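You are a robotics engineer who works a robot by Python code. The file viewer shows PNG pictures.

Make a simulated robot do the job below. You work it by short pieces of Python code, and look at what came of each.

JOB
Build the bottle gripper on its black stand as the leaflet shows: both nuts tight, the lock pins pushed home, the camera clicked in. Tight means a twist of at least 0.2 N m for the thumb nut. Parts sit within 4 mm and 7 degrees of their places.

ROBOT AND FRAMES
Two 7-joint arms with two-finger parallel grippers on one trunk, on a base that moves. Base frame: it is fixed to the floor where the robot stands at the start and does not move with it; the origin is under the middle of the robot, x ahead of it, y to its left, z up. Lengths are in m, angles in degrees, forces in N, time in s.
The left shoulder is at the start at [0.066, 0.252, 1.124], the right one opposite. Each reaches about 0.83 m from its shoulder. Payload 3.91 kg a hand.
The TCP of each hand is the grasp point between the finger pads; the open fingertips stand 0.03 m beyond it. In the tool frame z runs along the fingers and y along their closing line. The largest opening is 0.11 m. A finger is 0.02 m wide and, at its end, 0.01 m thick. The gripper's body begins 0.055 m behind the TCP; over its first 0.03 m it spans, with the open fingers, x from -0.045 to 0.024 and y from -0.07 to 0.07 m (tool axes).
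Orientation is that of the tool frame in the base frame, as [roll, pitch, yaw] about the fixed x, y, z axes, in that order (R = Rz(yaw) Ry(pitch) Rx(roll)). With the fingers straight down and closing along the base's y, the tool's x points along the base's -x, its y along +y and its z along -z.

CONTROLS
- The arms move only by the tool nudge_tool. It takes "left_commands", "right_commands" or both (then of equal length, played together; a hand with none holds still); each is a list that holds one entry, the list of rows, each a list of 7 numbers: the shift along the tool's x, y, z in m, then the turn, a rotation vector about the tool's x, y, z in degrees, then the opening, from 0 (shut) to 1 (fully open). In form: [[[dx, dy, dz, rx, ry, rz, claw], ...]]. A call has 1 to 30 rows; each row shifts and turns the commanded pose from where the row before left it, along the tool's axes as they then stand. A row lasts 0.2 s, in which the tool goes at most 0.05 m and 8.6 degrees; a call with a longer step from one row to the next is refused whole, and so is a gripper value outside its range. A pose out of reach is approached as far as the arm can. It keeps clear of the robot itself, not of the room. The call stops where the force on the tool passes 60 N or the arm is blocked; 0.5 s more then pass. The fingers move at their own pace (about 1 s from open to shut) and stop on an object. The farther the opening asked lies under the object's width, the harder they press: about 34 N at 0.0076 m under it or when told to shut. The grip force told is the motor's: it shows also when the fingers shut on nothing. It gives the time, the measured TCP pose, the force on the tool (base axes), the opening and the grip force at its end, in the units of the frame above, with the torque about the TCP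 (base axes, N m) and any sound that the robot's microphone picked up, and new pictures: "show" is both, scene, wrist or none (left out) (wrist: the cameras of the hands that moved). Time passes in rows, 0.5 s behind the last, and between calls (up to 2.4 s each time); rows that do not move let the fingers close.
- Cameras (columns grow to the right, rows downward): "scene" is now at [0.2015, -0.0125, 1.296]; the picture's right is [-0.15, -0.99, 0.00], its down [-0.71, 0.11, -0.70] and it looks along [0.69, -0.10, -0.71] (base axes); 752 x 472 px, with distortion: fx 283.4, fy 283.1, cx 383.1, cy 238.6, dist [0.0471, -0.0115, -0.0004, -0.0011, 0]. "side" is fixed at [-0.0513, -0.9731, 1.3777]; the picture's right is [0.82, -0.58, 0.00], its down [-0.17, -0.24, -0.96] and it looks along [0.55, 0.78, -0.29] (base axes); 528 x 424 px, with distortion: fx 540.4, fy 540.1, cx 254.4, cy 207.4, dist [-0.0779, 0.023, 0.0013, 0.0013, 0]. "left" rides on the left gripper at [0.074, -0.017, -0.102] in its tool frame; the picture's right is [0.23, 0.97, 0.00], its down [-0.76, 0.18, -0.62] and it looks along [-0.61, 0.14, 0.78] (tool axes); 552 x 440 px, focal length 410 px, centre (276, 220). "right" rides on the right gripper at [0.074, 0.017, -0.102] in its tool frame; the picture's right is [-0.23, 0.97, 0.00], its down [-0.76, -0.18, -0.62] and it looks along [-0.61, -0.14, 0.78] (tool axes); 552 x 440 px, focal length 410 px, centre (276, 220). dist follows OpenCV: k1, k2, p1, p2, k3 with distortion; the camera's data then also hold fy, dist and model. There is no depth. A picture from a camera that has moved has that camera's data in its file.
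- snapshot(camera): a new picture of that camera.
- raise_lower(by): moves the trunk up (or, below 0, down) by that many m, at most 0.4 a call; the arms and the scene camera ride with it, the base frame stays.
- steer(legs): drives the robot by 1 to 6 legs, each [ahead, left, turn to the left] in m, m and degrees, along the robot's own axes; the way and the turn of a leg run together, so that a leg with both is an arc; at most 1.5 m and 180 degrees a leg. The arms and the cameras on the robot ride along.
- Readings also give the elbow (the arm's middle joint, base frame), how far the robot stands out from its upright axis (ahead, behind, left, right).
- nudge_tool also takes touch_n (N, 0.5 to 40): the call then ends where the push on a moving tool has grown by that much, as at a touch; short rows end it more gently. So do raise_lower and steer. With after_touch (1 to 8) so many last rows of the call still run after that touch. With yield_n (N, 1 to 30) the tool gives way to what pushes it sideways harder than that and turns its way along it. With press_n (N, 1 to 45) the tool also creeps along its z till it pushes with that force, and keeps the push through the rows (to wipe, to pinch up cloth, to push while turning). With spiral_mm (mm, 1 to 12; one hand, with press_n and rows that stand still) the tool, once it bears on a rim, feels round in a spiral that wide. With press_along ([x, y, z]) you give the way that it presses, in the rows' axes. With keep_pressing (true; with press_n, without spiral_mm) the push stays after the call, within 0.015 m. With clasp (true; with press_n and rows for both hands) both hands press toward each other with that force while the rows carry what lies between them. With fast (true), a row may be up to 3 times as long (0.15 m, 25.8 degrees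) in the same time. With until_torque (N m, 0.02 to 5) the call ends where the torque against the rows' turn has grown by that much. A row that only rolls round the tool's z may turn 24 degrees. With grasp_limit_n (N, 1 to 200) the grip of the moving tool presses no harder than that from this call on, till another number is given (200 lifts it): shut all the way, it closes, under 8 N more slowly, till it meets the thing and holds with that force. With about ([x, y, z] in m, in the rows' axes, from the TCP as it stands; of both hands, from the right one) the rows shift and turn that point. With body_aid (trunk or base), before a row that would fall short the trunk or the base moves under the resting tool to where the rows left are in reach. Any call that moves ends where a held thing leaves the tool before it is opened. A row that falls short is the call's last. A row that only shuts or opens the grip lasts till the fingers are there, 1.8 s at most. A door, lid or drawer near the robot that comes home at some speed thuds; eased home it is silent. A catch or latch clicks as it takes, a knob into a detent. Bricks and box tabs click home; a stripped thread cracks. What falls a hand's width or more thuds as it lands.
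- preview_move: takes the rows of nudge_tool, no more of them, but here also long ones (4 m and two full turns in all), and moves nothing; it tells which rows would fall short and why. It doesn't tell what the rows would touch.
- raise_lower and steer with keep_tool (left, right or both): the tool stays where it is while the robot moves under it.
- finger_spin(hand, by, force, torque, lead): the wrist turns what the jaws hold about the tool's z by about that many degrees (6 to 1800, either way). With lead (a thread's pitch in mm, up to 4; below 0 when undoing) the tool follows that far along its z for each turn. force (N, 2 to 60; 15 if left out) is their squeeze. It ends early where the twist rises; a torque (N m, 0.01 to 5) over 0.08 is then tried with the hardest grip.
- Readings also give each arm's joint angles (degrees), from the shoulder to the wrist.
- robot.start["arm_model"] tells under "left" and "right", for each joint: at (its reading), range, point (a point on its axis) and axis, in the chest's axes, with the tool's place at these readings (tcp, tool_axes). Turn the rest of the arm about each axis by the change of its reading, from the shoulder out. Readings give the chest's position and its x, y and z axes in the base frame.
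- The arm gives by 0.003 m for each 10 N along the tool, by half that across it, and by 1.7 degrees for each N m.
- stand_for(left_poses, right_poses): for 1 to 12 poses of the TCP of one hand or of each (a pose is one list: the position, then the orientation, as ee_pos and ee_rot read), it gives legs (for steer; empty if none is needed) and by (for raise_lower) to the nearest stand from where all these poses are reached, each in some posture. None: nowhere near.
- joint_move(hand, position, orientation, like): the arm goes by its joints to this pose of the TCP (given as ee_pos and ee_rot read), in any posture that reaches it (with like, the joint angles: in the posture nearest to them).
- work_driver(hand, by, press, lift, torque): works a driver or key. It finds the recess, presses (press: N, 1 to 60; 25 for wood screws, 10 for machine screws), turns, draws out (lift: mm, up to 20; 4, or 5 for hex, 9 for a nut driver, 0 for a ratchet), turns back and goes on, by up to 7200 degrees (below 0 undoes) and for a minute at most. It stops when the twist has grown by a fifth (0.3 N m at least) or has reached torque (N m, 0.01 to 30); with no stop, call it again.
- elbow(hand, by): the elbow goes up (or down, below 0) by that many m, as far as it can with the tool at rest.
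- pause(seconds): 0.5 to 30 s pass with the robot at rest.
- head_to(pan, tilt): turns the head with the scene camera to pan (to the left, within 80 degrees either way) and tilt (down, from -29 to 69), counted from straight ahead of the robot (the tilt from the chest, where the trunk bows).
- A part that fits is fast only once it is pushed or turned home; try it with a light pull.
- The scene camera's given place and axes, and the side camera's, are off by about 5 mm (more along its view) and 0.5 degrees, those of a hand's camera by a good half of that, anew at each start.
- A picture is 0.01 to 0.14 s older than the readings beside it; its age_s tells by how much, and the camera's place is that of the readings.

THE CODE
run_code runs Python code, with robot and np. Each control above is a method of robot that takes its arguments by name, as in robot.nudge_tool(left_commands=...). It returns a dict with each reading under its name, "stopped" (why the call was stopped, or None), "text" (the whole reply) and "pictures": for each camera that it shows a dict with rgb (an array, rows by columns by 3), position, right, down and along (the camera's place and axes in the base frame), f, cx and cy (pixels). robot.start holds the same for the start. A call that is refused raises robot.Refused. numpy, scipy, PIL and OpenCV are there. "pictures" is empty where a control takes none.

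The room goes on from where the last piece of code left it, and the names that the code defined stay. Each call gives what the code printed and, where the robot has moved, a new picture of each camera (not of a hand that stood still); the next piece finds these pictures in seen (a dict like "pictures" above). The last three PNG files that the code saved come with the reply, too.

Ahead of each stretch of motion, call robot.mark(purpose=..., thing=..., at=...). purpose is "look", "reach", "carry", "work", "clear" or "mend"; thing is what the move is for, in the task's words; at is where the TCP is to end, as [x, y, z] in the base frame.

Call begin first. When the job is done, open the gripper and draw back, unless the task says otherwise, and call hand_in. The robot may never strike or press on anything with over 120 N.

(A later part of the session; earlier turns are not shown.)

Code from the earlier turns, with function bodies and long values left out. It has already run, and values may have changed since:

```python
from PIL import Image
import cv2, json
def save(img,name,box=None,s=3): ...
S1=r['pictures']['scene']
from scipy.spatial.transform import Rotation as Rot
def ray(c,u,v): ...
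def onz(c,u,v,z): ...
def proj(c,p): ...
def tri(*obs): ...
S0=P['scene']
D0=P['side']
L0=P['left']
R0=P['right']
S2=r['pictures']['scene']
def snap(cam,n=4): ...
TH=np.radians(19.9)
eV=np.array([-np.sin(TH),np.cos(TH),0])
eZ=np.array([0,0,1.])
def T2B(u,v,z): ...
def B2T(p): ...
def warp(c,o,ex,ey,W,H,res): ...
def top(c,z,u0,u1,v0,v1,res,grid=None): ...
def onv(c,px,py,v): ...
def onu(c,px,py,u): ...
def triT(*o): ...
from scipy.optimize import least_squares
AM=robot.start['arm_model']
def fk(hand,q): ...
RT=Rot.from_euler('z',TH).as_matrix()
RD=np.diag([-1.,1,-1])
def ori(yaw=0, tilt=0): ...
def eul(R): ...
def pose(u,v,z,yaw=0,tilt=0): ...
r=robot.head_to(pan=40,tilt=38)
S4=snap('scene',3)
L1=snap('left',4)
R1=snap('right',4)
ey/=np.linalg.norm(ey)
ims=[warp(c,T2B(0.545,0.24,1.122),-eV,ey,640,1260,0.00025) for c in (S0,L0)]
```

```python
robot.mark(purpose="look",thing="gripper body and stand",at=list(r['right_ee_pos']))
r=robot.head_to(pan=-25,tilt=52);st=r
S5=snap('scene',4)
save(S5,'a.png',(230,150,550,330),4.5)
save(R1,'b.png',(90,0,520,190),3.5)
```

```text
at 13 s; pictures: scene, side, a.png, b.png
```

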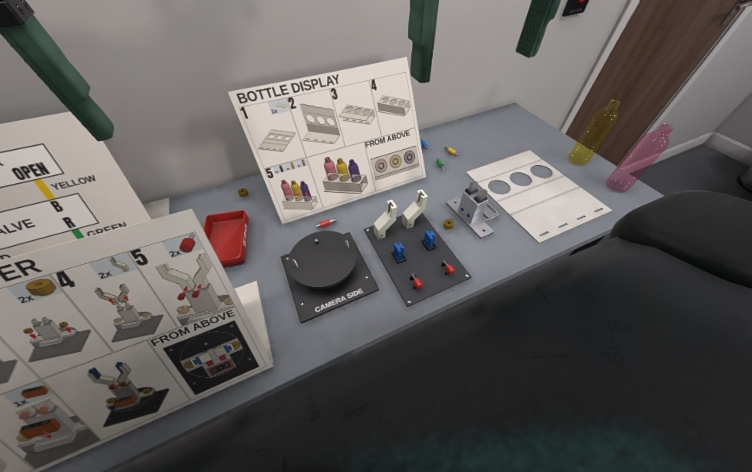

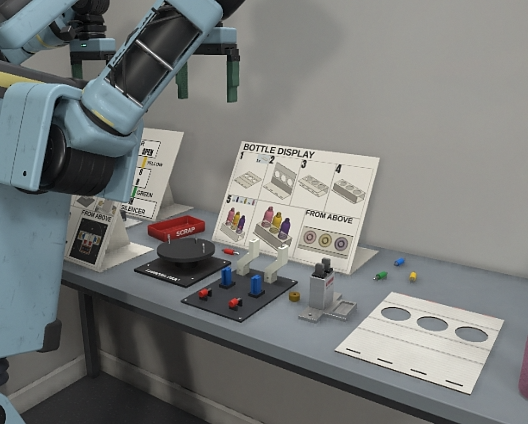

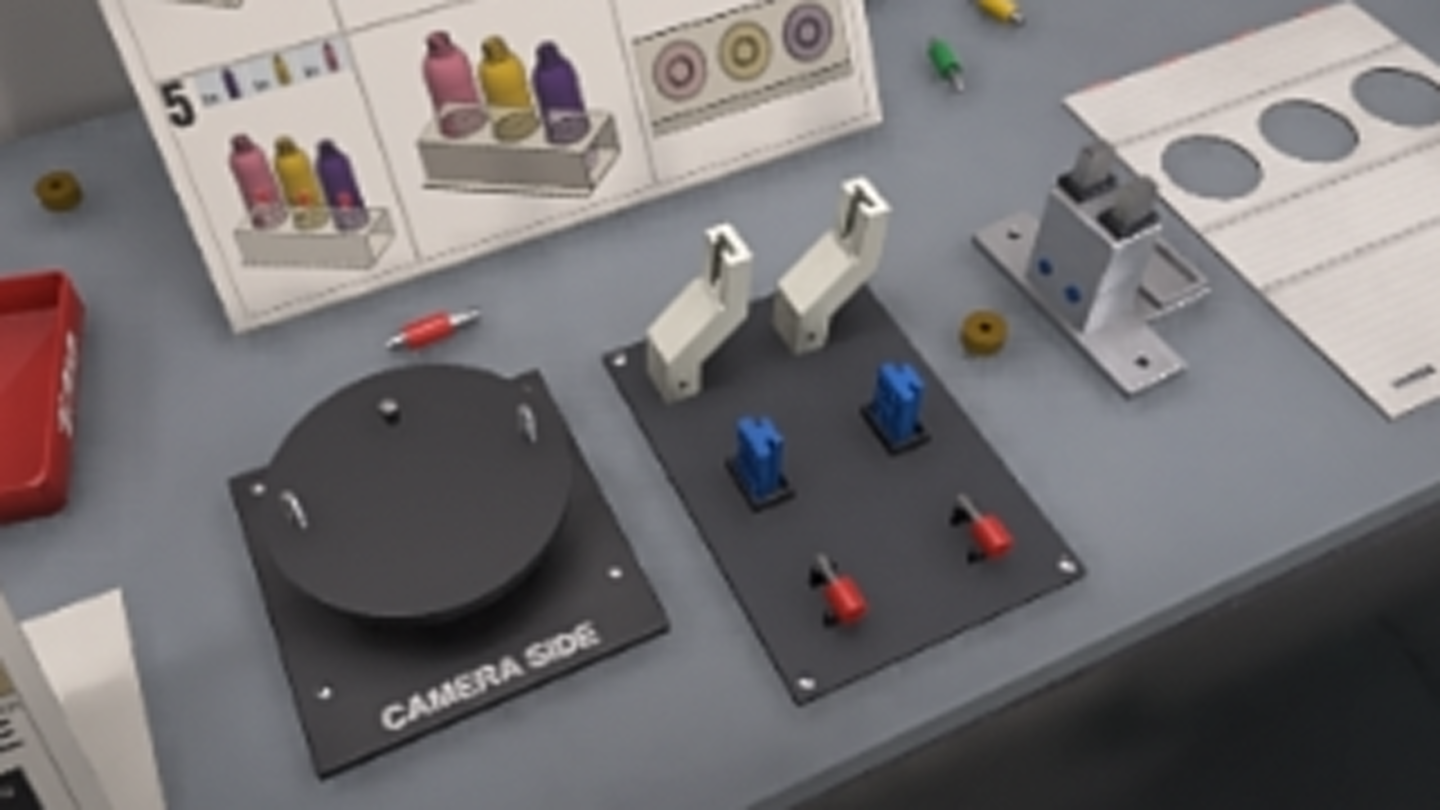

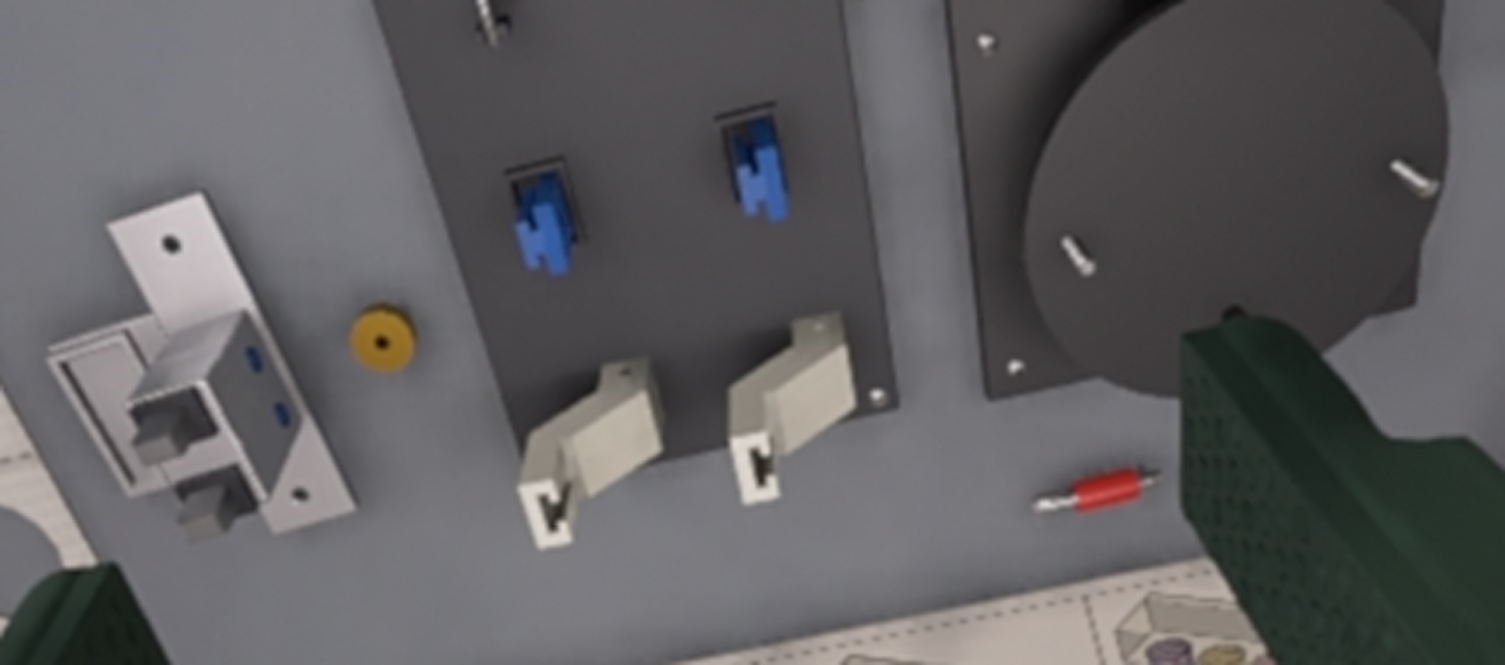

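```python
VIEWS={};OBS=[]
def addview(name,c,cam,stand): 
    c['cam']=cam;c['stand']=stand;VIEWS[name]=c
def px(x,y,box=(0,0),s=1): return (box[0]+(x+.5)/s-.5,box[1]+(y+.5)/s-.5)
def addobs(name,box,s,**k):
    global OBS
    OBS=[o for o in OBS if not(o[0]==name and o[1] in k)]
    for n,(x,y) in k.items(): OBS.append((name,n,px(x,y,box,s)))
for n,c,cam,sd in [('S0',S0,'scene',0),('S1',S1,'scene',0),('S2',S2,'scene',0),('S4',S4,'scene',1),('S5',S5,'scene',1),('R0',R0,'right',0),('R1',R1,'right',1),('L0',L0,'left',0),('L1',L1,'left',1),('D0',D0,'side',1)]: addview(n,c,cam,sd)
addobs('S0',(200,160),4,tFL=(711,662),tFR=(1008,510),tBL=(511,324),sFL=(171,777),sFR=(572,588),sBL=(103,464),sBR=(444,340),hN=(1053,304),hF=(922,196),n1=(897,277),f1=(626,191),f2=(765,146),cBL=(963,77),dBL=(131,318),dBR=(791,103),key=(266,371))
addobs('S5',(230,150),4.5,tFL=(801,702),tFR=(1085,570),tBL=(602,357),sFL=(321,774),sFR=(668,626),sBL=(230,484),sBR=(538,370),hN=(1143,362),hF=(1015,235),n1=(985,327),f1=(728,245),f2=(865,197),cBL=(1063,99),cFL=(1394,416),dBL=(237,331),dBR=(883,121),key=(388,407),n2=(58,185),gFoot=(121,590))
addobs('R1',(90,0),3.5,tBL=(899,408),sBR=(988,400),sBL=(1417,304),hN=(171,244),hF=(300,495),n1=(382,343),f1=(754,467),f2=(545,515))
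addobs('R0',(240,0),4,tFL=(958,33),tFR=(417,358),tBR=(709,868),sFR=(1157,153),hN=(275,751),n1=(523,780),f2=(813,951))
addobs('L0',(0,0),2.5,sFR=(386,77),sFL=(791,19),sBL=(816,395),sBR=(488,432),tBL=(420,429),key=(633,411),dBL=(779,553),gFoot=(940,310),n2=(905,734))
addobs('D0',(60,120),4,tFL=(484,722),tFR=(724,803),tBR=(951,646),sFL=(296,598),sFR=(508,663),sBR=(686,568),hN=(1000,778),n1=(938,695),f1=(778,481),f2=(892,507),dBL=(609,486),dBR=(1160,616),gFoot=(374,516),gBR=(160,608),dTL=(727,84),dTR=(1279,148))
addobs('D0',(300,200),5,cBL=(460,459),cBR=(1022,601),cFR=(853,968),cFL=(172,750))
addobs('S0',(380,90),4,cBL=(243,357),cBR=(501,267),cFR=(872,481),cFL=(582,626))
addobs('S0',(0,190),4,gTR=(264,42),gFoot=(767,466),n2=(759,68))
addobs('S1',(0,0),2,sFL=(948,788),sBL=(1010,639),tBL=(1276,765),key=(1119,670),dBL=(1062,591),gFoot=(934,637),gBR=(841,798),gTR=(971,427),dTL=(1171,314),n2=(1032,491))
addobs('S2',(0,0),2,tFL=(520,878),tFR=(663,701),tBL=(332,732),sFR=(414,886),sBR=(277,767),hN=(654,586),hF=(576,556),n1=(574,604),f1=(385,626),f2=(471,567),key=(109,864),dBR=(491,533),dTR=(324,302),cBL=(582,491),cFL=(767,560),cFR=(846,465),cBR=(686,418))
addobs('S4',(0,0),2,sFL=(998,862),sBL=(1063,712),tBL=(1320,868),key=(1171,765),dBL=(1117,661),dTL=(1254,407),gTR=(1046,548),gBR=(897,861),gFoot=(988,704),n2=(1092,550))
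addobs('L1',(0,0),1,gTR=(191,130),n2=(188,235),sBL=(173,85),key=(93,60))
addobs('R1',(0,0),1,dBR=(213,203))
CAMS=['scene','side','left','right']
CAL={k:np.zeros(6) for k in CAMS};STAND={0:np.zeros(3),1:np.zeros(3)};PTS={}
def cal(c,cam=None,x=None,sd=None):
    cam=cam or c['cam'];x=CAL[cam] if x is None else x
    M=np.array([c['right'],c['down'],c['along']],float).T
    U,_,Vt=np.linalg.svd(M);M=U@Vt
    p=np.asarray(c['position'])+M@x[:3];M=M@Rot.from_rotvec(x[3:]).as_matrix()
    if sd is not None:
        Q=Rot.from_euler('z',sd[2]).as_matrix();p=Q@p+np.array([sd[0],sd[1],0]);M=Q@M
    d=dict(c);d.update(position=p,right=M[:,0],down=M[:,1],along=M[:,2]);return d
def bundle(show=True,ssig=0.002):
    names=sorted({o[1] for o in OBS if sum(p[1]==o[1] for p in OBS)>=2})
    stands=[s for s in sorted({v['stand'] for v in VIEWS.values()}) if s!=1]
    X0=[PTS[n] if n in PTS else tri(*[(cal(VIEWS[o[0]]),*o[2]) for o in OBS if o[1]==n])[0] for n in names]
    by={v:([names.index(o[1]) for o in OBS if o[0]==v and o[1] in names],np.array([o[2] for o in OBS if o[0]==v and o[1] in names])) for v in VIEWS}
    by={k:v for k,v in by.items() if len(v[0])}
    ns=len(stands)
    def res(x,det=False):
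        C={k:x[6*i:6*i+6] for i,k in enumerate(CAMS)};Sd={s:x[24+3*i:27+3*i] for i,s in enumerate(stands)};Sd[1]=np.zeros(3)
        X=x[24+3*ns:].reshape(-1,3);out=[];D={}
        for v,(ix,uv) in by.items():
            c=VIEWS[v];e=proj(cal(c,x=C[c['cam']],sd=Sd[c['stand']]),X[ix])-uv;out.append(e.ravel()/0.5);D[v]=dict(zip([names[i] for i in ix],e))
        for k in CAMS:
            f=1 if k in('scene','side') else .6
            out+= [C[k][:3]/(0.005*f),C[k][3:]/(np.radians(.5)*f)]
        for s in stands: out.append(Sd[s]/ssig)
        return D if det else np.concatenate(out)
    x0=np.concatenate([CAL[k] for k in CAMS]+[STAND.get(s,np.zeros(3)) for s in stands]+list(X0))
    s=least_squares(res,x0,loss='soft_l1',f_scale=2,x_scale=0.001)
    cov=np.linalg.pinv(s.jac.T@s.jac);sg=np.sqrt(np.diag(cov))
    for i,k in enumerate(CAMS):
        CAL[k]=s.x[6*i:6*i+6];print(k,(CAL[k][:3]*1000).round(1),np.degrees(CAL[k][3:]).round(2),'+-',(sg[6*i:6*i+3]*1000).round(1),np.degrees(sg[6*i+3:6*i+6]).round(2))
    for i,k in enumerate(stands): STAND[k]=s.x[24+3*i:27+3*i];print('stand',k,STAND[k])
    for n,p in zip(names,s.x[24+3*ns:].reshape(-1,3)):
        PTS[n]=p
        if show: print(n,B2T(p).round(4))
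    for v,d in res(s.x,True).items():
        print(v,'rms %.2f'%np.sqrt(np.mean(np.array(list(d.values()))**2)),{k:e.round(1).tolist() for k,e in d.items() if np.abs(e).max()>1.0})
bundle()
```

```text
scene [ 0.2  5.2 -1.1] [ 0.09 -0.82  0.11] +- [0.8 1.3 0.9] [0.09 0.11 0.07]
side [ 1.6  0.8 -1.3] [0.14 0.03 0.03] +- [3.5 3.6 3.8] [0.15 0.16 0.15]
left [ 0.4 -3.3  1.1] [-0.14 -0.33 -0.4 ] +- [1.2 1.8 1.4] [0.17 0.14 0.12]
right [ 2.5 -0.8 -0.4] [-0.04  0.21 -0.03] +- [1.7 1.9 1.3] [0.18 0.18 0.11]
stand 0 [-0.0001  0.0002  0.0002]
cBL [ 0.6999 -0.5275  0.8476]
cBR [ 0.7038 -0.7667  0.8464]
cFL [ 0.4068 -0.5315  0.8496]
cFR [ 0.4129 -0.7704  0.8471]
dBL [0.7276 0.0108 0.8474]
dBR [ 0.7298 -0.4082  0.849 ]
dTL [0.8744 0.014  1.1094]
dTR [ 0.8797 -0.4063  1.1105]
f1 [ 0.5882 -0.2294  0.9422]
f2 [ 0.5892 -0.3072  0.9424]
gBR [0.3958 0.0966 0.8491]
gFoot [0.5837 0.0969 0.8498]
gTR [0.5437 0.0965 1.1107]
hF [ 0.6025 -0.4253  0.8535]
hN [ 0.4905 -0.4336  0.8542]
key [ 0.5911 -0.0484  0.9061]
n1 [ 0.543  -0.3663  0.861 ]
n2 [0.8799 0.0834 0.858 ]
sBL [0.6219 0.0358 0.8536]
sBR [ 0.6254 -0.1325  0.853 ]
sFL [0.4494 0.032  0.853 ]
sFR [ 0.4525 -0.1356  0.852 ]
tBL [ 0.6211 -0.1691  0.8511]
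tBR [ 0.6238 -0.3274  0.8499]
tFL [ 0.3922 -0.1735  0.8533]
tFR [ 0.395  -0.3302  0.851 ]
S0 rms 0.24 {}
S1 rms 0.25 {}
S2 rms 0.37 {}
S4 rms 0.24 {}
S5 rms 0.25 {}
R0 rms 0.27 {}
R1 rms 0.25 {}
L0 rms 0.46 {'sBR': [1.0, -0.5], 'key': [1.2, 0.4]}
L1 rms 0.25 {}
D0 rms 0.29 {}
at 13 s; pictures: none, as the robot has not moved
```

```python
def rect(x0,x1,y0,y1,z): return np.array([[x0,y0,z],[x1,y0,z],[x1,y1,z],[x0,y1,z],[x0,y0,z]],float)
def boxw(x0,x1,y0,y1,z0,z1):
    a=rect(x0,x1,y0,y1,z0);b=rect(x0,x1,y0,y1,z1);return [a,b]+[np.array([a[i],b[i]]) for i in range(4)]
def circ(x,y,z,r,ax='z'):
    t=np.linspace(0,2*np.pi,41)
    if ax=='z': return np.stack([x+r*np.cos(t),y+r*np.sin(t),z+0*t],1)
    return np.stack([x+0*t,y+r*np.cos(t),z+r*np.sin(t)],1)
def frameT(u,v,z,yaw): return T2B(u,v,z),RT@Rot.from_euler('z',yaw,degrees=True).as_matrix()
def place(model,fr): return [fr[0]+(np.asarray(l)/1000)@fr[1].T for l in model]
def over(c,lines,box=None,s=5,name=None,pad=12,col=(0,255,0),gam=1.0,alpha=.55,size=None):
    cc=cal(c);pr=[proj(cc,l) for l in lines];H,W=c['rgb'].shape[:2]
    if box is None:
        a=np.vstack(pr);box=(max(0,int(a[:,0].min()-pad)),max(0,int(a[:,1].min()-pad)),min(W,int(a[:,0].max()+pad)),min(H,int(a[:,1].max()+pad)))
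    if size: s=size/max(box[2]-box[0],box[3]-box[1])
    im=np.asarray(c['rgb']).astype(np.uint8)[box[1]:box[3],box[0]:box[2]]
    if gam!=1: im=(255*(im/255.)**gam).astype(np.uint8)
    im=cv2.resize(im,None,fx=s,fy=s,interpolation=cv2.INTER_CUBIC);o=im.copy()
    for p in pr:
        q=((p-np.array(box[:2])+.5)*s-.5)*16
        cv2.polylines(o,[np.clip(q,-1e6,1e6).round().astype(np.int32)],False,col,1,cv2.LINE_AA,4)
    im=cv2.addWeighted(im,1-alpha,o,alpha,0)
    if name: Image.fromarray(im).save(name)
    return im
def mosaic(ims,name,n=2):
    H=max(i.shape[0] for i in ims);W=max(i.shape[1] for i in ims);m=-(-len(ims)//n)
    o=np.zeros((H*m,W*n,3),np.uint8)
    for k,i in enumerate(ims): o[k//n*H:k//n*H+i.shape[0],k%n*W:k%n*W+i.shape[1]]=i
    Image.fromarray(o).save(name)
def body_model(hb=80,ht=106):
    m=[rect(-21,21,-70,70,6),rect(-21,21,-70,70,0),circ(0,56,6,3.2),circ(0,-56,6,3.2),rect(-69,-33,-32,32,12)]
    m+=boxw(-17,17,-27,27,6,hb)
    for y in(-16,16): m+=boxw(-8,8,y-4,y+4,hb+4,ht)
    return m
BODY0=frameT(.5465,-.4295,.848,94.2)
mosaic([over(c,place(body_model(),BODY0),size=560) for c in (D0,S0,S2,R0,R1,S5)],'a.png',3)
def stand_model(h=24): return [circ(0,0,0,72),circ(0,56,0,3),circ(0,-56,0,3),circ(0,56,h,3),circ(0,-56,h,3),circ(42,0,0,4),circ(42,0,13,4)]
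STD=frameT(.549,-.049,.893,1.15)
mosaic([over(c,place(stand_model(),STD),size=560,gam=.7) for c in (D0,S0,S1,L0,R1,L1)],'b.png',3)
```

```text
at 13 s; pictures: a.png, b.png
```

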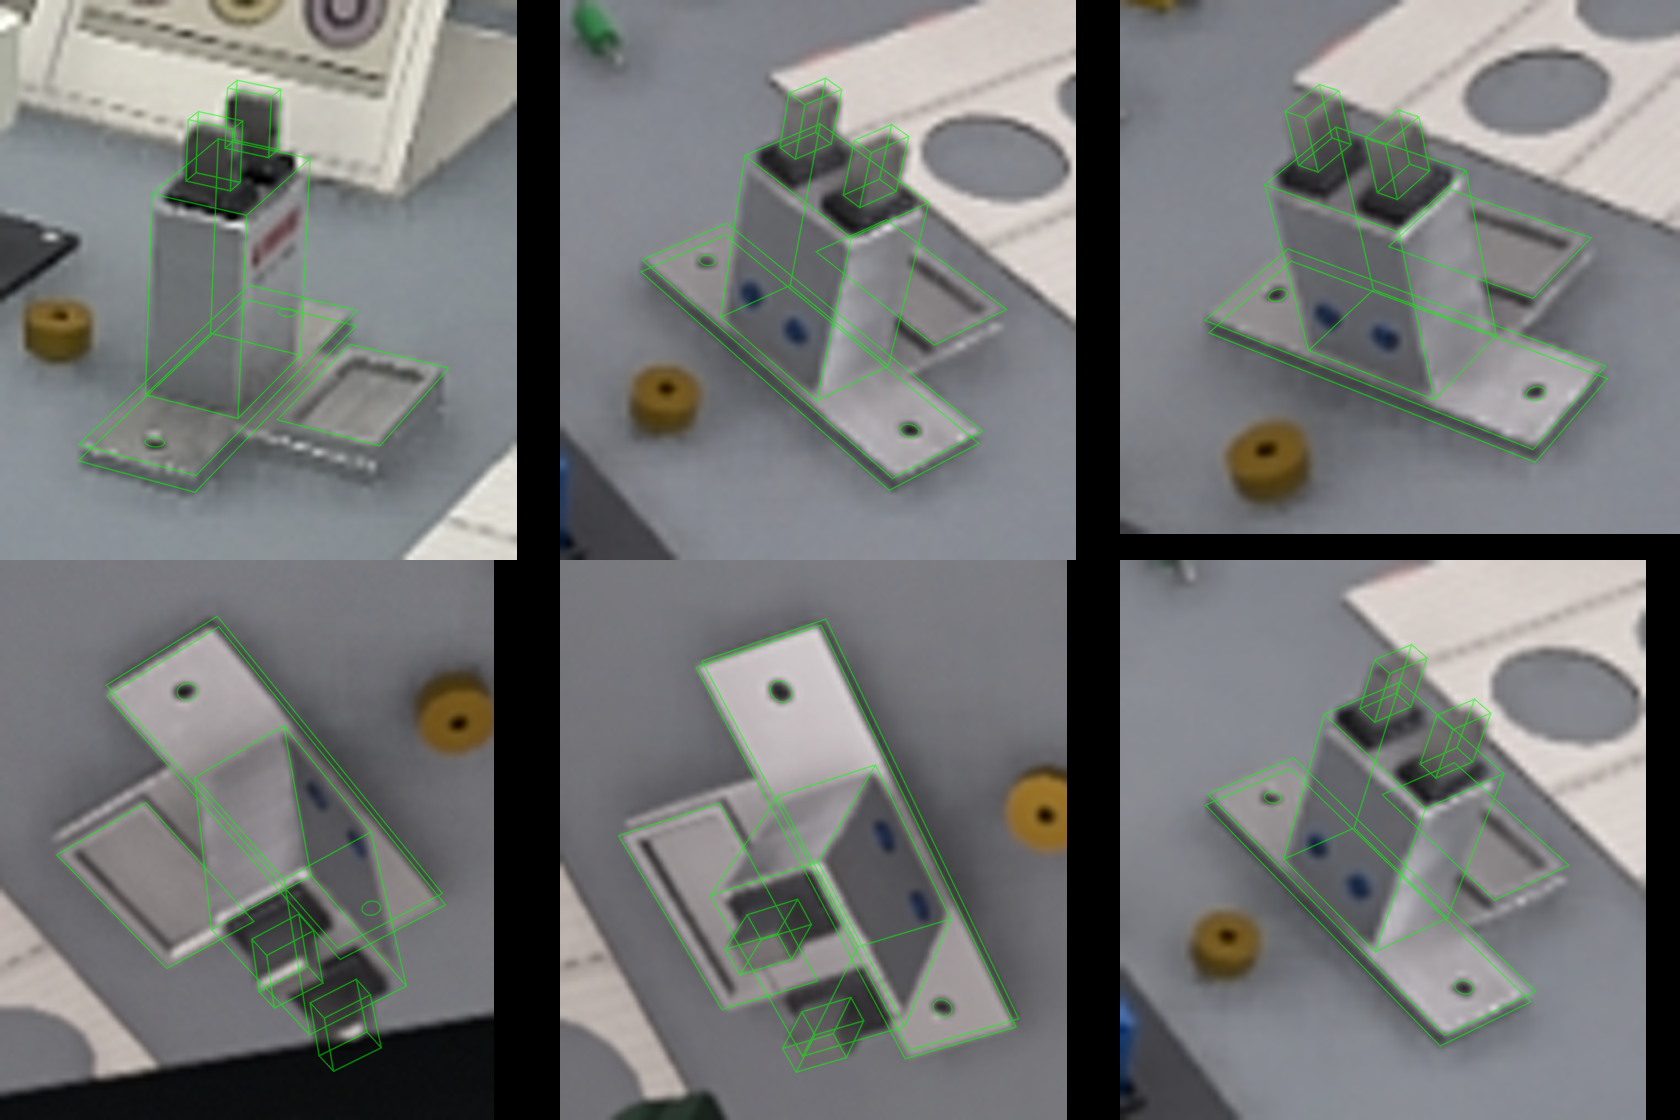

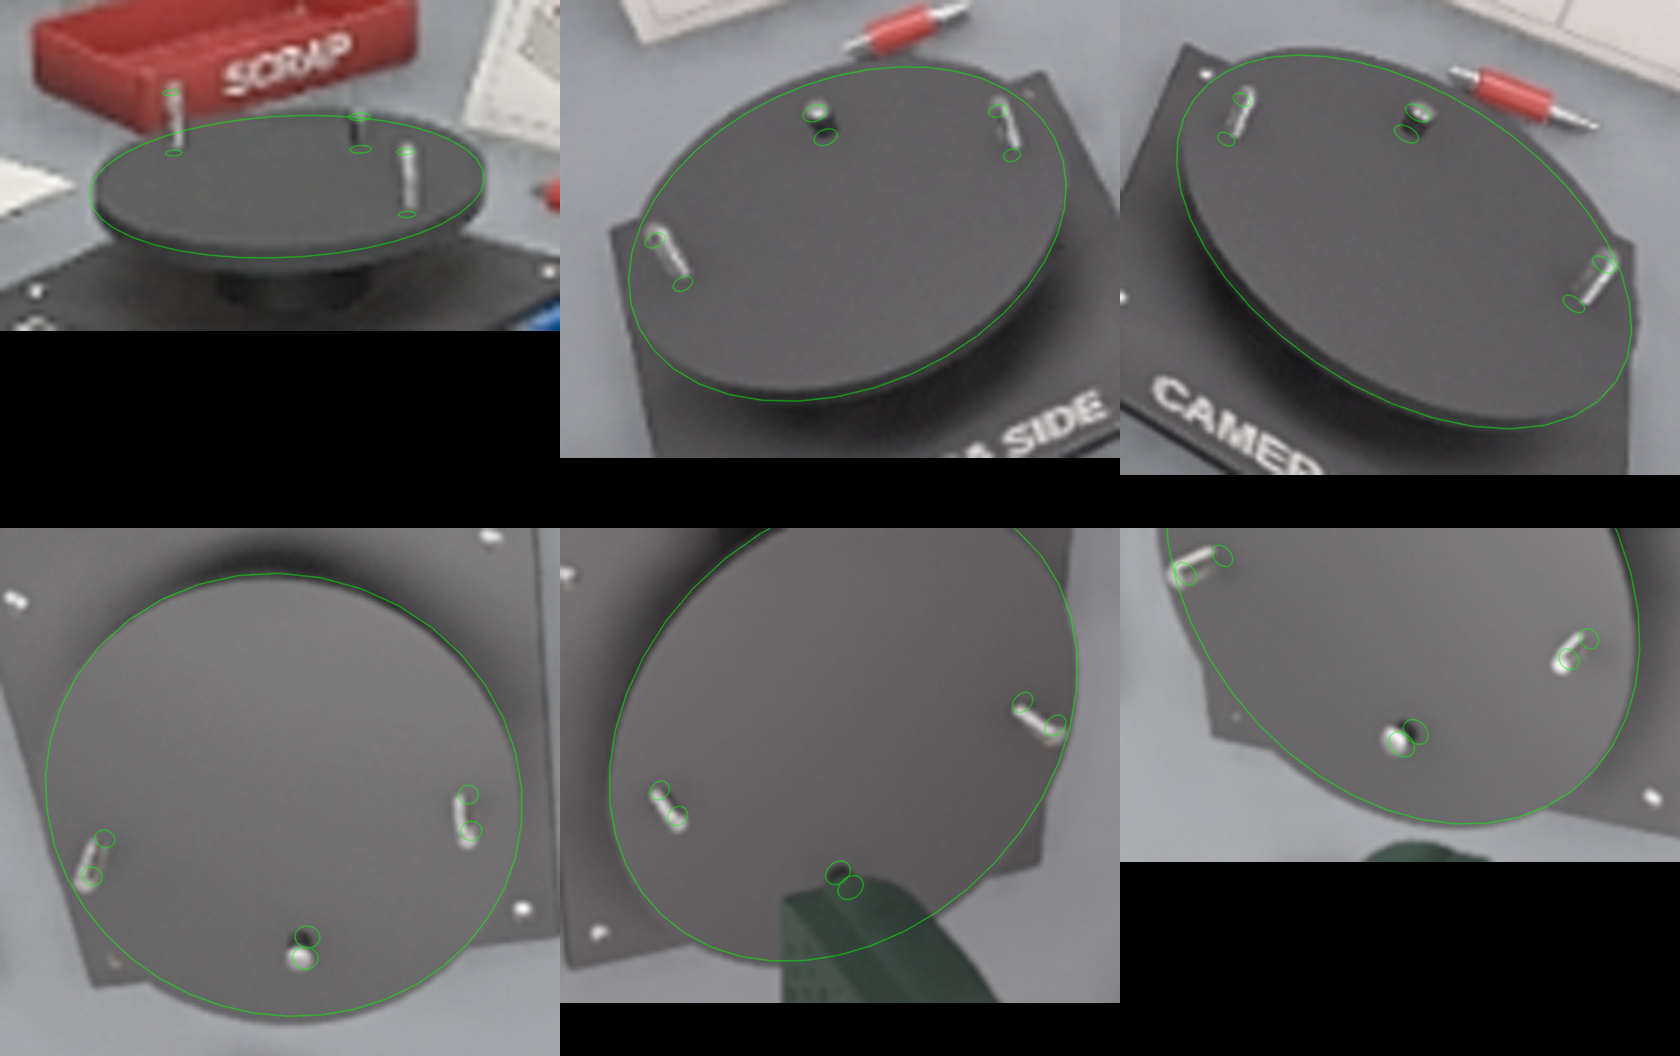

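```python
def tool(r,h='right'): return np.array(r[h+'_ee_pos'],float),Rot.from_euler('xyz',r[h+'_ee_rot'],degrees=True).as_matrix()
def grip_model(w=110):
    m=boxw(-24,24,-58,58,-76,-55)+boxw(-24,24,-58,58,-108,-76)
    m+=boxw(-10,10,w/2,w/2+10,-42,30)+boxw(-10,10,-w/2-10,-w/2,-42,30)
    return m
fr=tool(robot.start);fl=tool(robot.start,'left')
mosaic([over(D0,place(grip_model(),fr),size=700,gam=.7),over(S2,place(grip_model(),fr),size=700,gam=.7),over(S4,place(grip_model(),tool(st,'left')),size=700,gam=.7),over(R0,place(grip_model(110.3)[12:]+[np.array([[24,-58,-55],[24,58,-55]])],fr),box=(0,0,552,440),size=700,gam=.6)],'a.png',2)
```

```text
at 13 s; pictures: a.png
```

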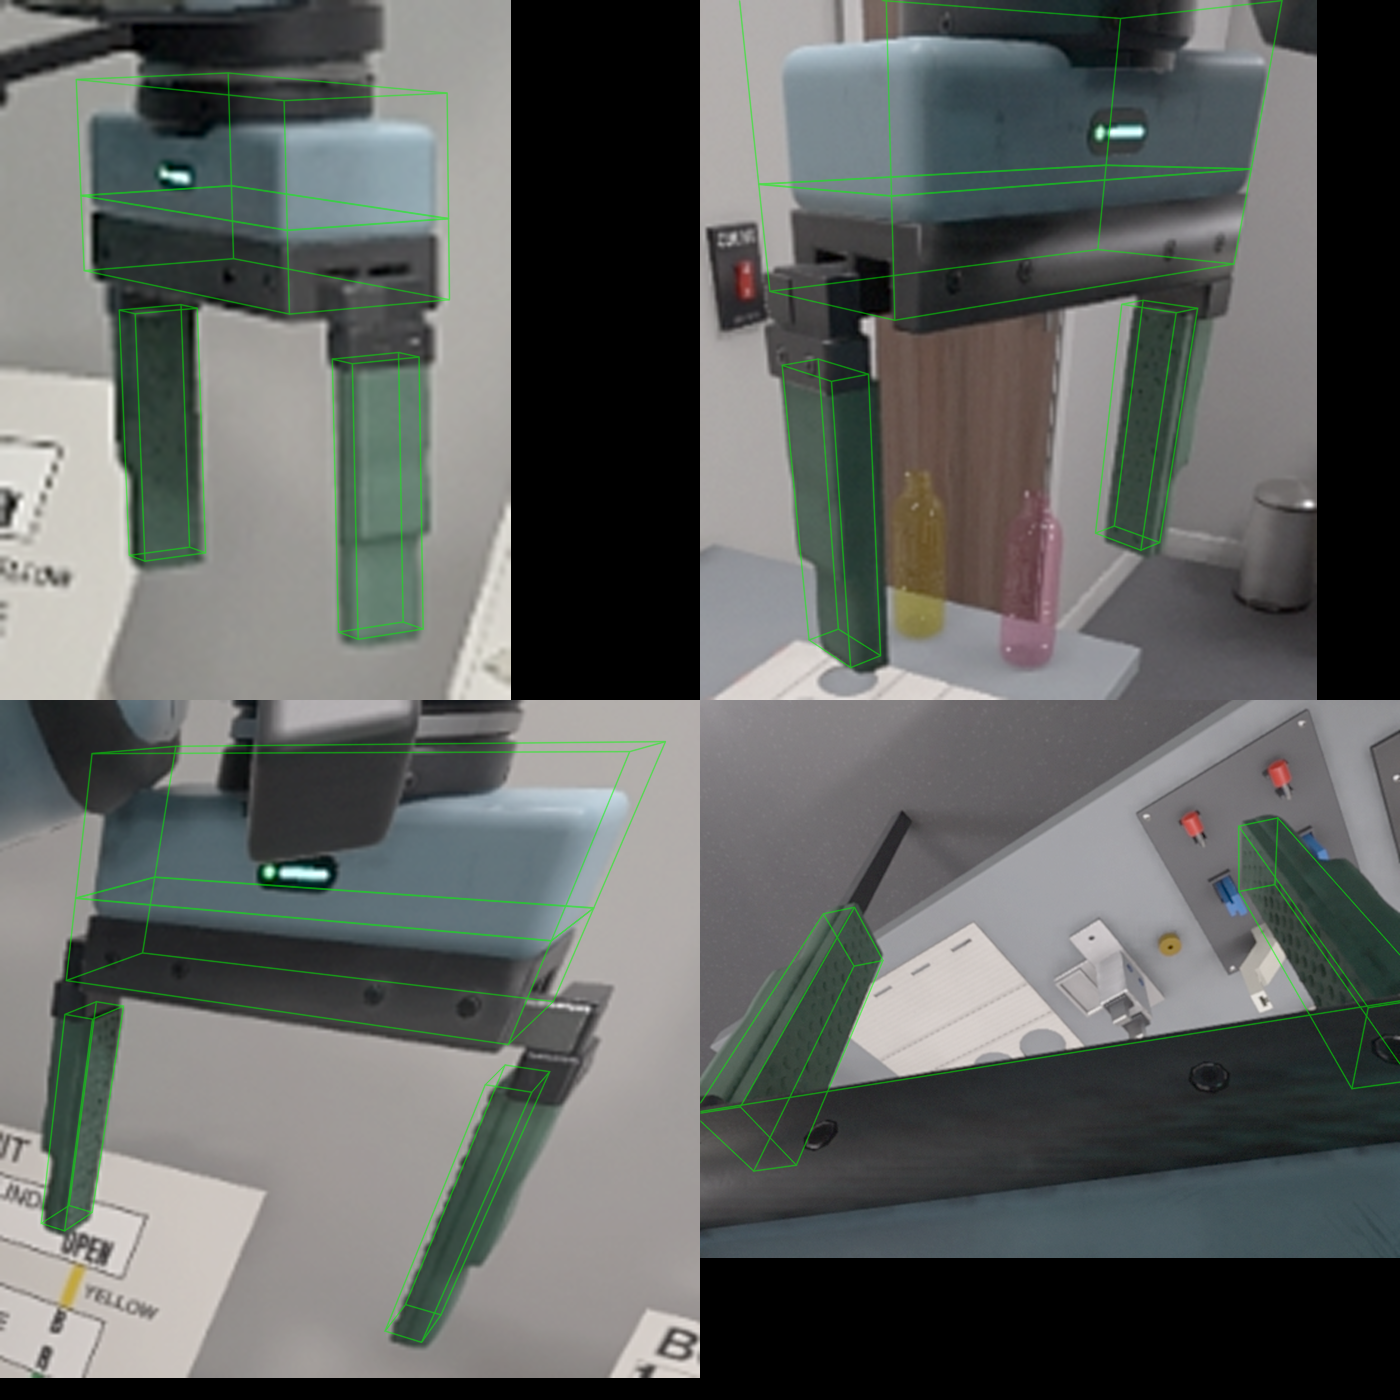

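```python
def chest(r): return np.array(r['chest position']),np.array(r['chest axes']).T
def ikscan(hand,p,R,ch,n=12,q0=None,verbose=True):
    cp,cR=ch;pc=cR.T@(p-cp);Rc=cR.T@R;m=AM[hand];rg=np.array(m['range'])
    S=np.array(m['point'][1]);W=pc-Rc[:,2]*0.19
    a=np.linalg.norm(np.array(m['point'][3])-S);b=np.linalg.norm(np.array(m['point'][5])-np.array(m['point'][3]))
    d=np.linalg.norm(W-S);ax=(W-S)/d
    if d>a+b: print('far',d);return []
    x=(a*a-b*b+d*d)/(2*d);h=np.sqrt(a*a-x*x);up=cR.T@eZ;e1=up-ax*(up@ax);e1/=np.linalg.norm(e1);e2=np.cross(ax,e1)*(1 if hand=='right' else -1)
    q=np.array(q0 if q0 is not None else st[hand+'_joint angles'],float);out=[]
    for sw in np.arange(15,136,15):
        E=S+ax*x+h*(np.cos(np.radians(sw))*e1+np.sin(np.radians(sw))*e2)
        def f(q):
            t,Q,pts=fk(hand,q);return np.concatenate([(t-pc)*5,Rot.from_matrix(Q@Rc.T).as_rotvec(),(pts[3]-E)*2])
        q=least_squares(f,q,x_scale=50).x;qq=(q+180)%360-180
        mg=np.minimum(qq-rg[:,0],rg[:,1]-qq).min();out.append((sw,qq,mg))
        if verbose: print('  sw',sw,qq.round(0),'margin %.0f'%mg,'elbow',B2T(cp+cR@E).round(2))
    return out
from scipy.spatial.transform import Slerp
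def upd(r):
    global st
    if 'right_ee_pos' in r: st=r
    return r
CLAW={'left':1.0,'right':1.0}
def rows_from(p0,R0,poses):
    rows=[];p,R=p0,R0
    for q,Q,c in poses:
        rows.append([float(x) for x in list(R.T@(q-p))+list(np.degrees(Rot.from_matrix(R.T@Q).as_rotvec()))+[np.clip(c,0,1)]]);p,R=q,Q
    return rows
def plan(hand,wps,vmax=0.04,wmax=8.0,start=None,nmin=3,smooth=1.0):
    # wps: (position, rotation, opening in m or None); corners are rounded and the ends eased
    p0,R0=start or tool(st,hand);Ps=[p0];Rs=[R0];Cs=[CLAW[hand]]
    for w in wps:
        Ps.append(np.asarray(w[0],float));Rs.append(Rs[-1] if w[1] is None else w[1]);Cs.append(Cs[-1] if len(w)<3 or w[2] is None else w[2]/0.11)
    Ps=np.array(Ps);RR=Rot.from_matrix(np.array(Rs))
    L=[max(np.linalg.norm(Ps[i+1]-Ps[i])/vmax,np.degrees((RR[i].inv()*RR[i+1]).magnitude())/wmax,1e-3) for i in range(len(Ps)-1)]
    s=np.concatenate([[0],np.cumsum(L)]);sl=Slerp(s,RR);n=max(nmin,int(np.ceil(s[-1]+2)))
    w=np.minimum(1,np.minimum(np.arange(1,n+1),np.arange(n,0,-1))/3);t=np.cumsum(w)/w.sum()*s[-1];t[-1]=s[-1];out=[]
    for x in t:
        h=min(smooth,x,s[-1]-x);xs=np.clip(np.linspace(x-h,x+h,9),0,s[-1])
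        out.append((np.array([np.interp(xs,s,Ps[:,k]).mean() for k in range(3)]),sl(xs).mean().as_matrix(),np.interp(x,s,Cs)))
    return rows_from(p0,R0,out)
def tpose(r,h):
    p,R=tool(r,h);M=RT.T@R@RD;a=Rot.from_matrix(M).as_euler('ZYX',degrees=True)
    return B2T(p).round(4),np.array([a[0],-a[1],a[2]]).round(1)
def rep(r,h='right'):
    F=np.array(r[h+'_ft_force']);M=np.array(r[h+'_moment'])
    print('t',r['time'],h,*tpose(r,h),'F',B2T(F).round(1),'M',B2T(M).round(2),'w',r[h+'_grip_width'],'gf',r[h+'_finger_force'],'q',r[h+'_joint angles'],'elb',B2T(r[h+'_elbow']).round(2),'stop',r['stopped'])
    ex=[l for l in r['text'].split('\n') if l.split(':')[0] not in robot.start]
    if ex: print('   ',ex)
def run(hand,rows,quiet=False,**k):
    for i in range(0,len(rows),30):
        r=upd(robot.nudge_tool(**{hand+'_commands':[rows[i:i+30]]},**k));CLAW[hand]=rows[i:i+30][-1][6]
        if r['stopped']: break
    if not quiet: rep(r,hand)
    return r
def prev(hand,rows): print(len(rows),robot.preview_move(**{hand+'_commands':[rows]})['text'])
def mark(p,t,at): robot.mark(purpose=p,thing=t,at=[float(x) for x in at])
ch=chest(st)
for nm,a in dict(body=(.5465,-.4295,.914,94,0),place=(.551,-.05,.96,1,0),nutR=(.551,-.106,.94,120,0),nutL=(.551,.006,.94,120,0),pin=(.41,-.3,.89,0,25)).items():
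    print(nm);ikscan('right',T2B(*a[:3]),ori(*a[3:]),ch)
prev('right',plan('right',[(T2B(.5465,-.4295,1.03),ori(94.2),.085),(T2B(.5465,-.4295,.914),None)]))
```

```text
body
  sw 15 [-44. 151.   0.  88. -28.  33.  85.] margin -4 elbow [ 0.36 -0.41  1.35]
  sw 30 [-45. 141.  12.  88. -50.  40.  99.] margin 6 elbow [ 0.34 -0.45  1.33]
  sw 45 [-49. 132.  27.  88. -66.  49. 107.] margin 15 elbow [ 0.31 -0.49  1.3 ]
  sw 60 [-59. 124.  45.  88. -79.  59. 111.] margin 7 elbow [ 0.29 -0.52  1.26]
  sw 75 [-76. 118.  71.  88. -90.  70. 112.] margin -10 elbow [ 0.28 -0.53  1.21]
  sw 90 [ -97.  118.  101.   88. -100.   80.  111.] margin -31 elbow [ 0.26 -0.53  1.16]
  sw 105 [-115.  122.  128.   88. -110.   91.  109.] margin -49 elbow [ 0.25 -0.52  1.11]
  sw 120 [-127.  129.  149.   88. -121.  101.  104.] margin -61 elbow [ 0.25 -0.5   1.06]
  sw 135 [-133.  139.  164.   88. -133.  109.   97.] margin -67 elbow [ 0.25 -0.47  1.02]
place
  sw 15 [ -42. -170.   24.   87.  -24.   39. -140.] margin -147 elbow [ 0.38 -0.18  1.37]
  sw 30 [ -47. -178.   35.   87.  -45.   45. -127.] margin -155 elbow [ 0.4  -0.22  1.35]
  sw 45 [ -54.  174.   46.   87.  -61.   53. -118.] margin -27 elbow [ 0.41 -0.26  1.32]
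  sw 60 [ -62.  168.   59.   87.  -74.   63. -114.] margin -21 elbow [ 0.42 -0.3   1.28]
  sw 75 [ -71.  164.   72.   87.  -85.   73. -112.] margin -17 elbow [ 0.42 -0.32  1.24]
  sw 90 [ -81.  162.   86.   87.  -96.   84. -112.] margin -15 elbow [ 0.42 -0.33  1.18]
  sw 105 [ -91.  163.  101.   87. -107.   95. -114.] margin -25 elbow [ 0.41 -0.32  1.13]
  sw 120 [-101.  166.  115.   87. -118.  104. -118.] margin -35 elbow [ 0.39 -0.31  1.09]
  sw 135 [-110.  171.  128.   87. -130.  113. -124.] margin -44 elbow [ 0.37 -0.28  1.05]
nutR
  sw 15 [ -43. -175.   20.   91.  -27.   34.   98.] margin -152 elbow [ 0.39 -0.21  1.37]
  sw 30 [-48. 175.  31.  91. -49.  41. 112.] margin -28 elbow [ 0.4  -0.26  1.35]
  sw 45 [-54. 167.  43.  91. -65.  50. 121.] margin -20 elbow [ 0.41 -0.31  1.32]
  sw 60 [-62. 161.  56.  91. -77.  61. 125.] margin -14 elbow [ 0.41 -0.34  1.28]
  sw 75 [-72. 156.  71.  91. -88.  72. 127.] margin -9 elbow [ 0.41 -0.36  1.23]
  sw 90 [-83. 154.  86.  91. -98.  83. 126.] margin -17 elbow [ 0.4  -0.37  1.17]
  sw 105 [ -95.  155.  102.   91. -108.   93.  123.] margin -29 elbow [ 0.39 -0.37  1.12]
  sw 120 [-105.  158.  117.   91. -119.  104.  119.] margin -39 elbow [ 0.37 -0.35  1.07]
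  sw 135 [-114.  164.  131.   91. -131.  113.  112.] margin -48 elbow [ 0.35 -0.32  1.03]
nutL
  sw 15 [ -47. -163.   25.   78.  -23.   41.  104.] margin -140 elbow [ 0.38 -0.14  1.34]
  sw 30 [ -52. -171.   36.   78.  -43.   46.  116.] margin -148 elbow [ 0.4  -0.18  1.33]
  sw 45 [ -58. -177.   47.   78.  -59.   54.  124.] margin -154 elbow [ 0.42 -0.21  1.3 ]
  sw 60 [-65. 177.  59.  78. -73.  63. 129.] margin -30 elbow [ 0.42 -0.24  1.26]
  sw 75 [-74. 173.  72.  78. -85.  73. 131.] margin -26 elbow [ 0.43 -0.26  1.22]
  sw 90 [-83. 172.  85.  78. -97.  82. 131.] margin -25 elbow [ 0.42 -0.27  1.17]
  sw 105 [ -92.  172.   98.   78. -108.   92.  128.] margin -26 elbow [ 0.41 -0.27  1.13]
  sw 120 [-101.  174.  111.   78. -120.  101.  124.] margin -35 elbow [ 0.4  -0.26  1.09]
  sw 135 [-109.  178.  124.   78. -133.  109.  119.] margin -43 elbow [ 0.38 -0.24  1.05]
pin
  sw 15 [ -43.  157.    1.  137. -175.   41.  -27.] margin -11 elbow [ 0.37 -0.38  1.36]
  sw 30 [ -44.  143.    8.  137. -164.   44.  -48.] margin -0 elbow [ 0.34 -0.45  1.33]
  sw 45 [ -48.  130.   17.  137. -156.   49.  -66.] margin 7 elbow [ 0.3 -0.5  1.3]
  sw 60 [ -58.  118.   32.  137. -150.   56.  -82.] margin 7 elbow [ 0.26 -0.54  1.25]
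  sw 75 [ -84.  109.   63.  137. -147.   63.  -97.] margin -18 elbow [ 0.22 -0.56  1.19]
  sw 90 [-128.  108.  111.  137. -146.   71. -110.] margin -62 elbow [ 0.18 -0.56  1.13]
  sw 105 [-156.  116.  145.  137. -147.   79. -122.] margin -90 elbow [ 0.14 -0.54  1.07]
  sw 120 [-168.  128.  161.  137. -150.   86. -134.] margin -102 elbow [ 0.11 -0.51  1.01]
  sw 135 [-173.  141.  171.  137. -155.   93. -147.] margin -107 elbow [ 0.08 -0.46  0.96]
17 right hand would fall short: row 7, 8, 9, 10, 11, 12, 13, 14 (row 7: joint 7 at its end (1 is at the shoulder); short by 0.015 m and 4.0 degrees; another posture of the arm reaches the last pose; with body_aid the robot looks for a place from which the rows are in reach)
at 13 s; pictures: scene, side
```

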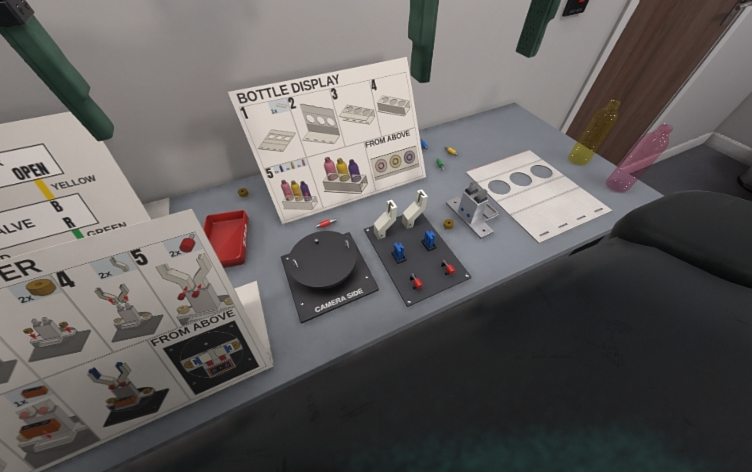

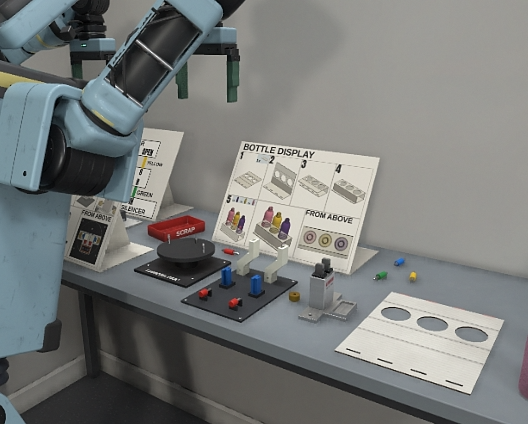

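```python
tp=T2B(.5465,-.4295,1.05)
mark('reach','gripper body',T2B(.5465,-.4295,.914))
try:
    r=upd(robot.joint_move(hand='right',position=tp.tolist(),orientation=eul(ori(94.2)).tolist(),like=[110,58,-100,90,100,-90,-68]));rep(r)
    R2=snap('right',4);addview('R2',R2,'right',1)
    over(R2,place(body_model(78,104),BODY0),box=(0,0,552,300),s=2.6,name='a.png')
except robot.Refused as e: print('refused',e)
```

```text
t 18.3 right [ 0.5468 -0.4306  1.0495] [94.   0.2  0. ] F [-0.  -0.4 -0.5] M [-0.02  0.01 -0.02] w 0.1103 gf 0.0 q [111.5, 65.2, -94.8, 91.9, 92.5, -90.2, -67.3] elb [ 0.26 -0.54  1.24] stop None
at 18 s; pictures: scene, right, side, a.png
```

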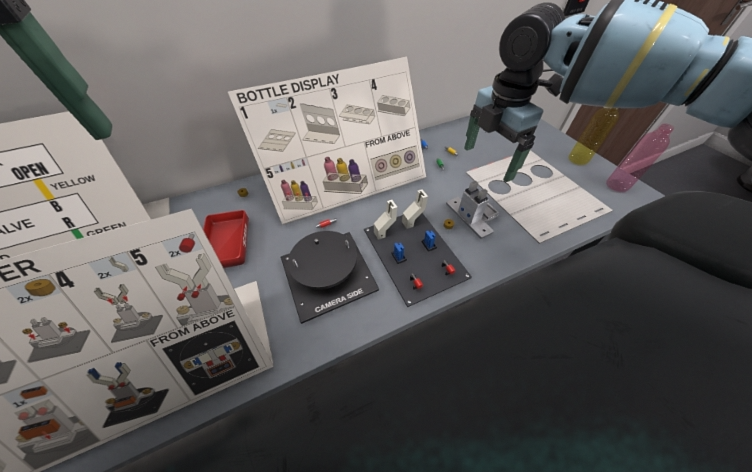

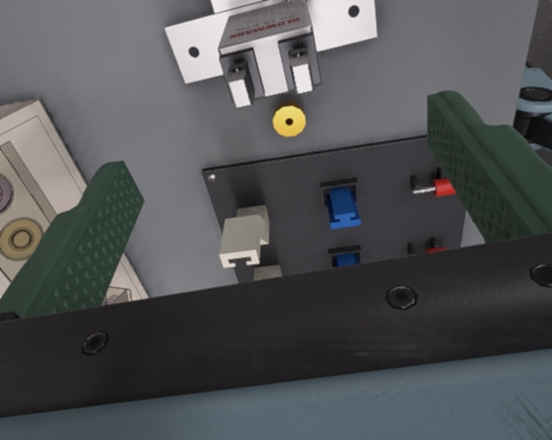

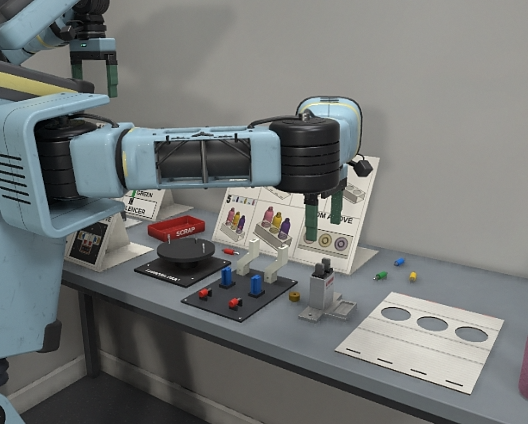

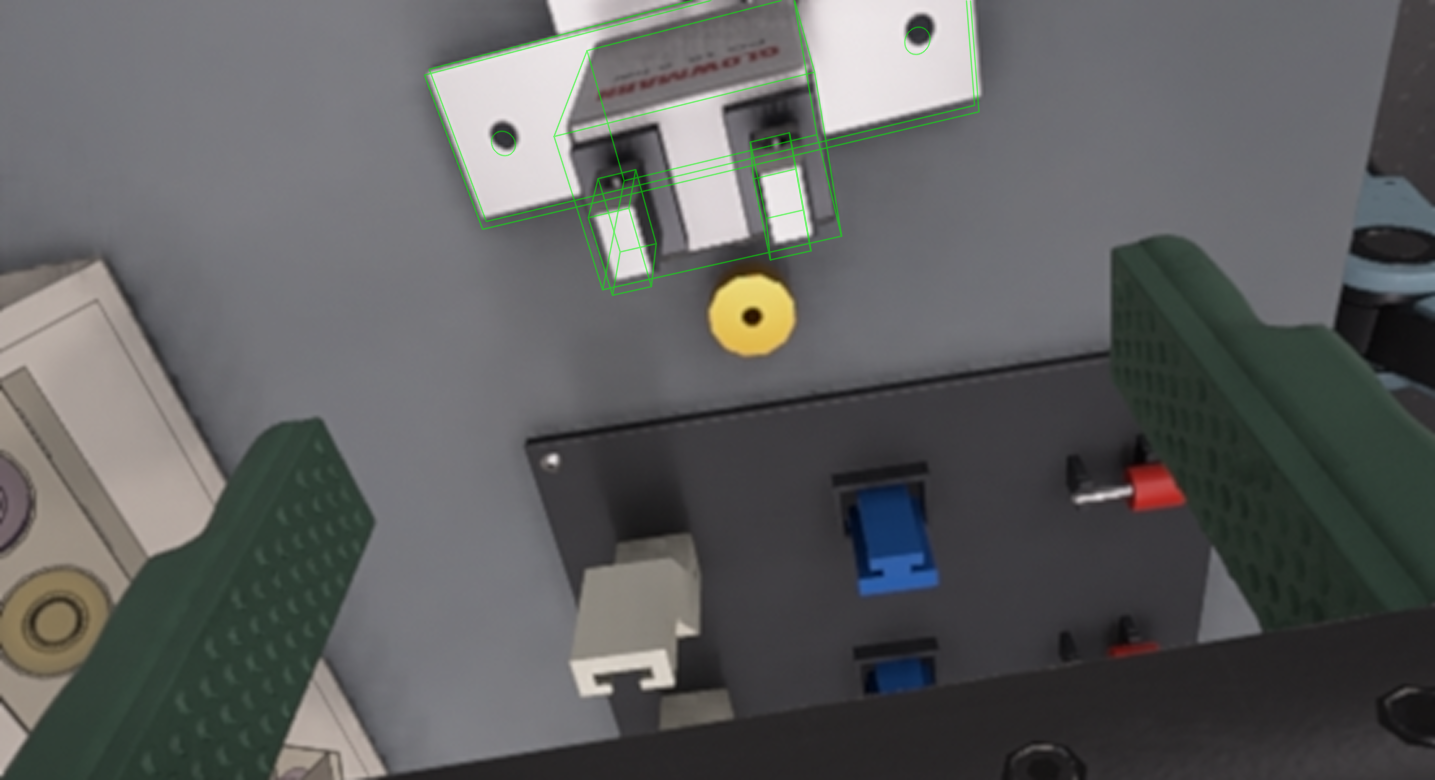

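```python
addobs('R2',(0,0),2.6,hF=(504,135),hN=(919,29),n1=(752,316),tBR=(527,443),f2=(622,673))
bundle(False)
c=B2T((PTS['hF']+PTS['hN'])/2);d=B2T(PTS['hF']-PTS['hN']);yaw=90+np.degrees(np.arctan2(d[1],d[0]));print(c,yaw,np.linalg.norm(d))
r=run('right',plan('right',[(T2B(c[0],c[1],.914),ori(yaw),.074)]))
R3=snap('right',4);addview('R3',R3,'right',1);r3=r
BODY0=frameT(c[0],c[1],c[2]-.006,yaw)
over(R3,place(body_model(78,104),BODY0),box=(0,0,552,300),s=2.6,name='a.png');
```

```text
scene [ 0.2  5.3 -0.9] [ 0.1  -0.74  0.15] +- [0.8 1.3 0.8] [0.09 0.08 0.04]
side [ 1.7  2.  -3.6] [0.16 0.08 0.02] +- [3.2 3.4 2.7] [0.15 0.15 0.15]
left [ 0.3 -2.8  1.5] [-0.14 -0.39 -0.35] +- [1.2 1.7 1.3] [0.17 0.13 0.11]
right [ 2.1 -0.4 -0.1] [-0.03  0.13  0.01] +- [1.3 1.6 1.2] [0.16 0.16 0.08]
stand 0 [-0.0003 -0.      0.0003]
S0 rms 0.24 {}
S1 rms 0.25 {}
S2 rms 0.38 {}
S4 rms 0.23 {}
S5 rms 0.26 {}
R0 rms 0.27 {}
R1 rms 0.26 {}
L0 rms 0.47 {'sBR': [1.0, -0.5], 'key': [1.2, 0.4]}
L1 rms 0.26 {}
D0 rms 0.30 {}
R2 rms 0.13 {}
[ 0.5467 -0.4312  0.8528] 94.41021420153704 0.1122430746318921
t 19.9 right [ 0.5461 -0.4309  0.9146] [94.4  0.1  0. ] F [ 0.2 -0.2 -0.2] M [-0.04 -0.01 -0.01] w 0.0742 gf 0.1 q [97.4, 62.4, -99.4, 87.6, 86.9, -73.4, -68.4] elb [ 0.27 -0.53  1.19] stop None
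    ["right joints allow a turn about the tool's z of: [240.0, -100.0]"]
at 20 s; pictures: scene, right, side, a.png
```

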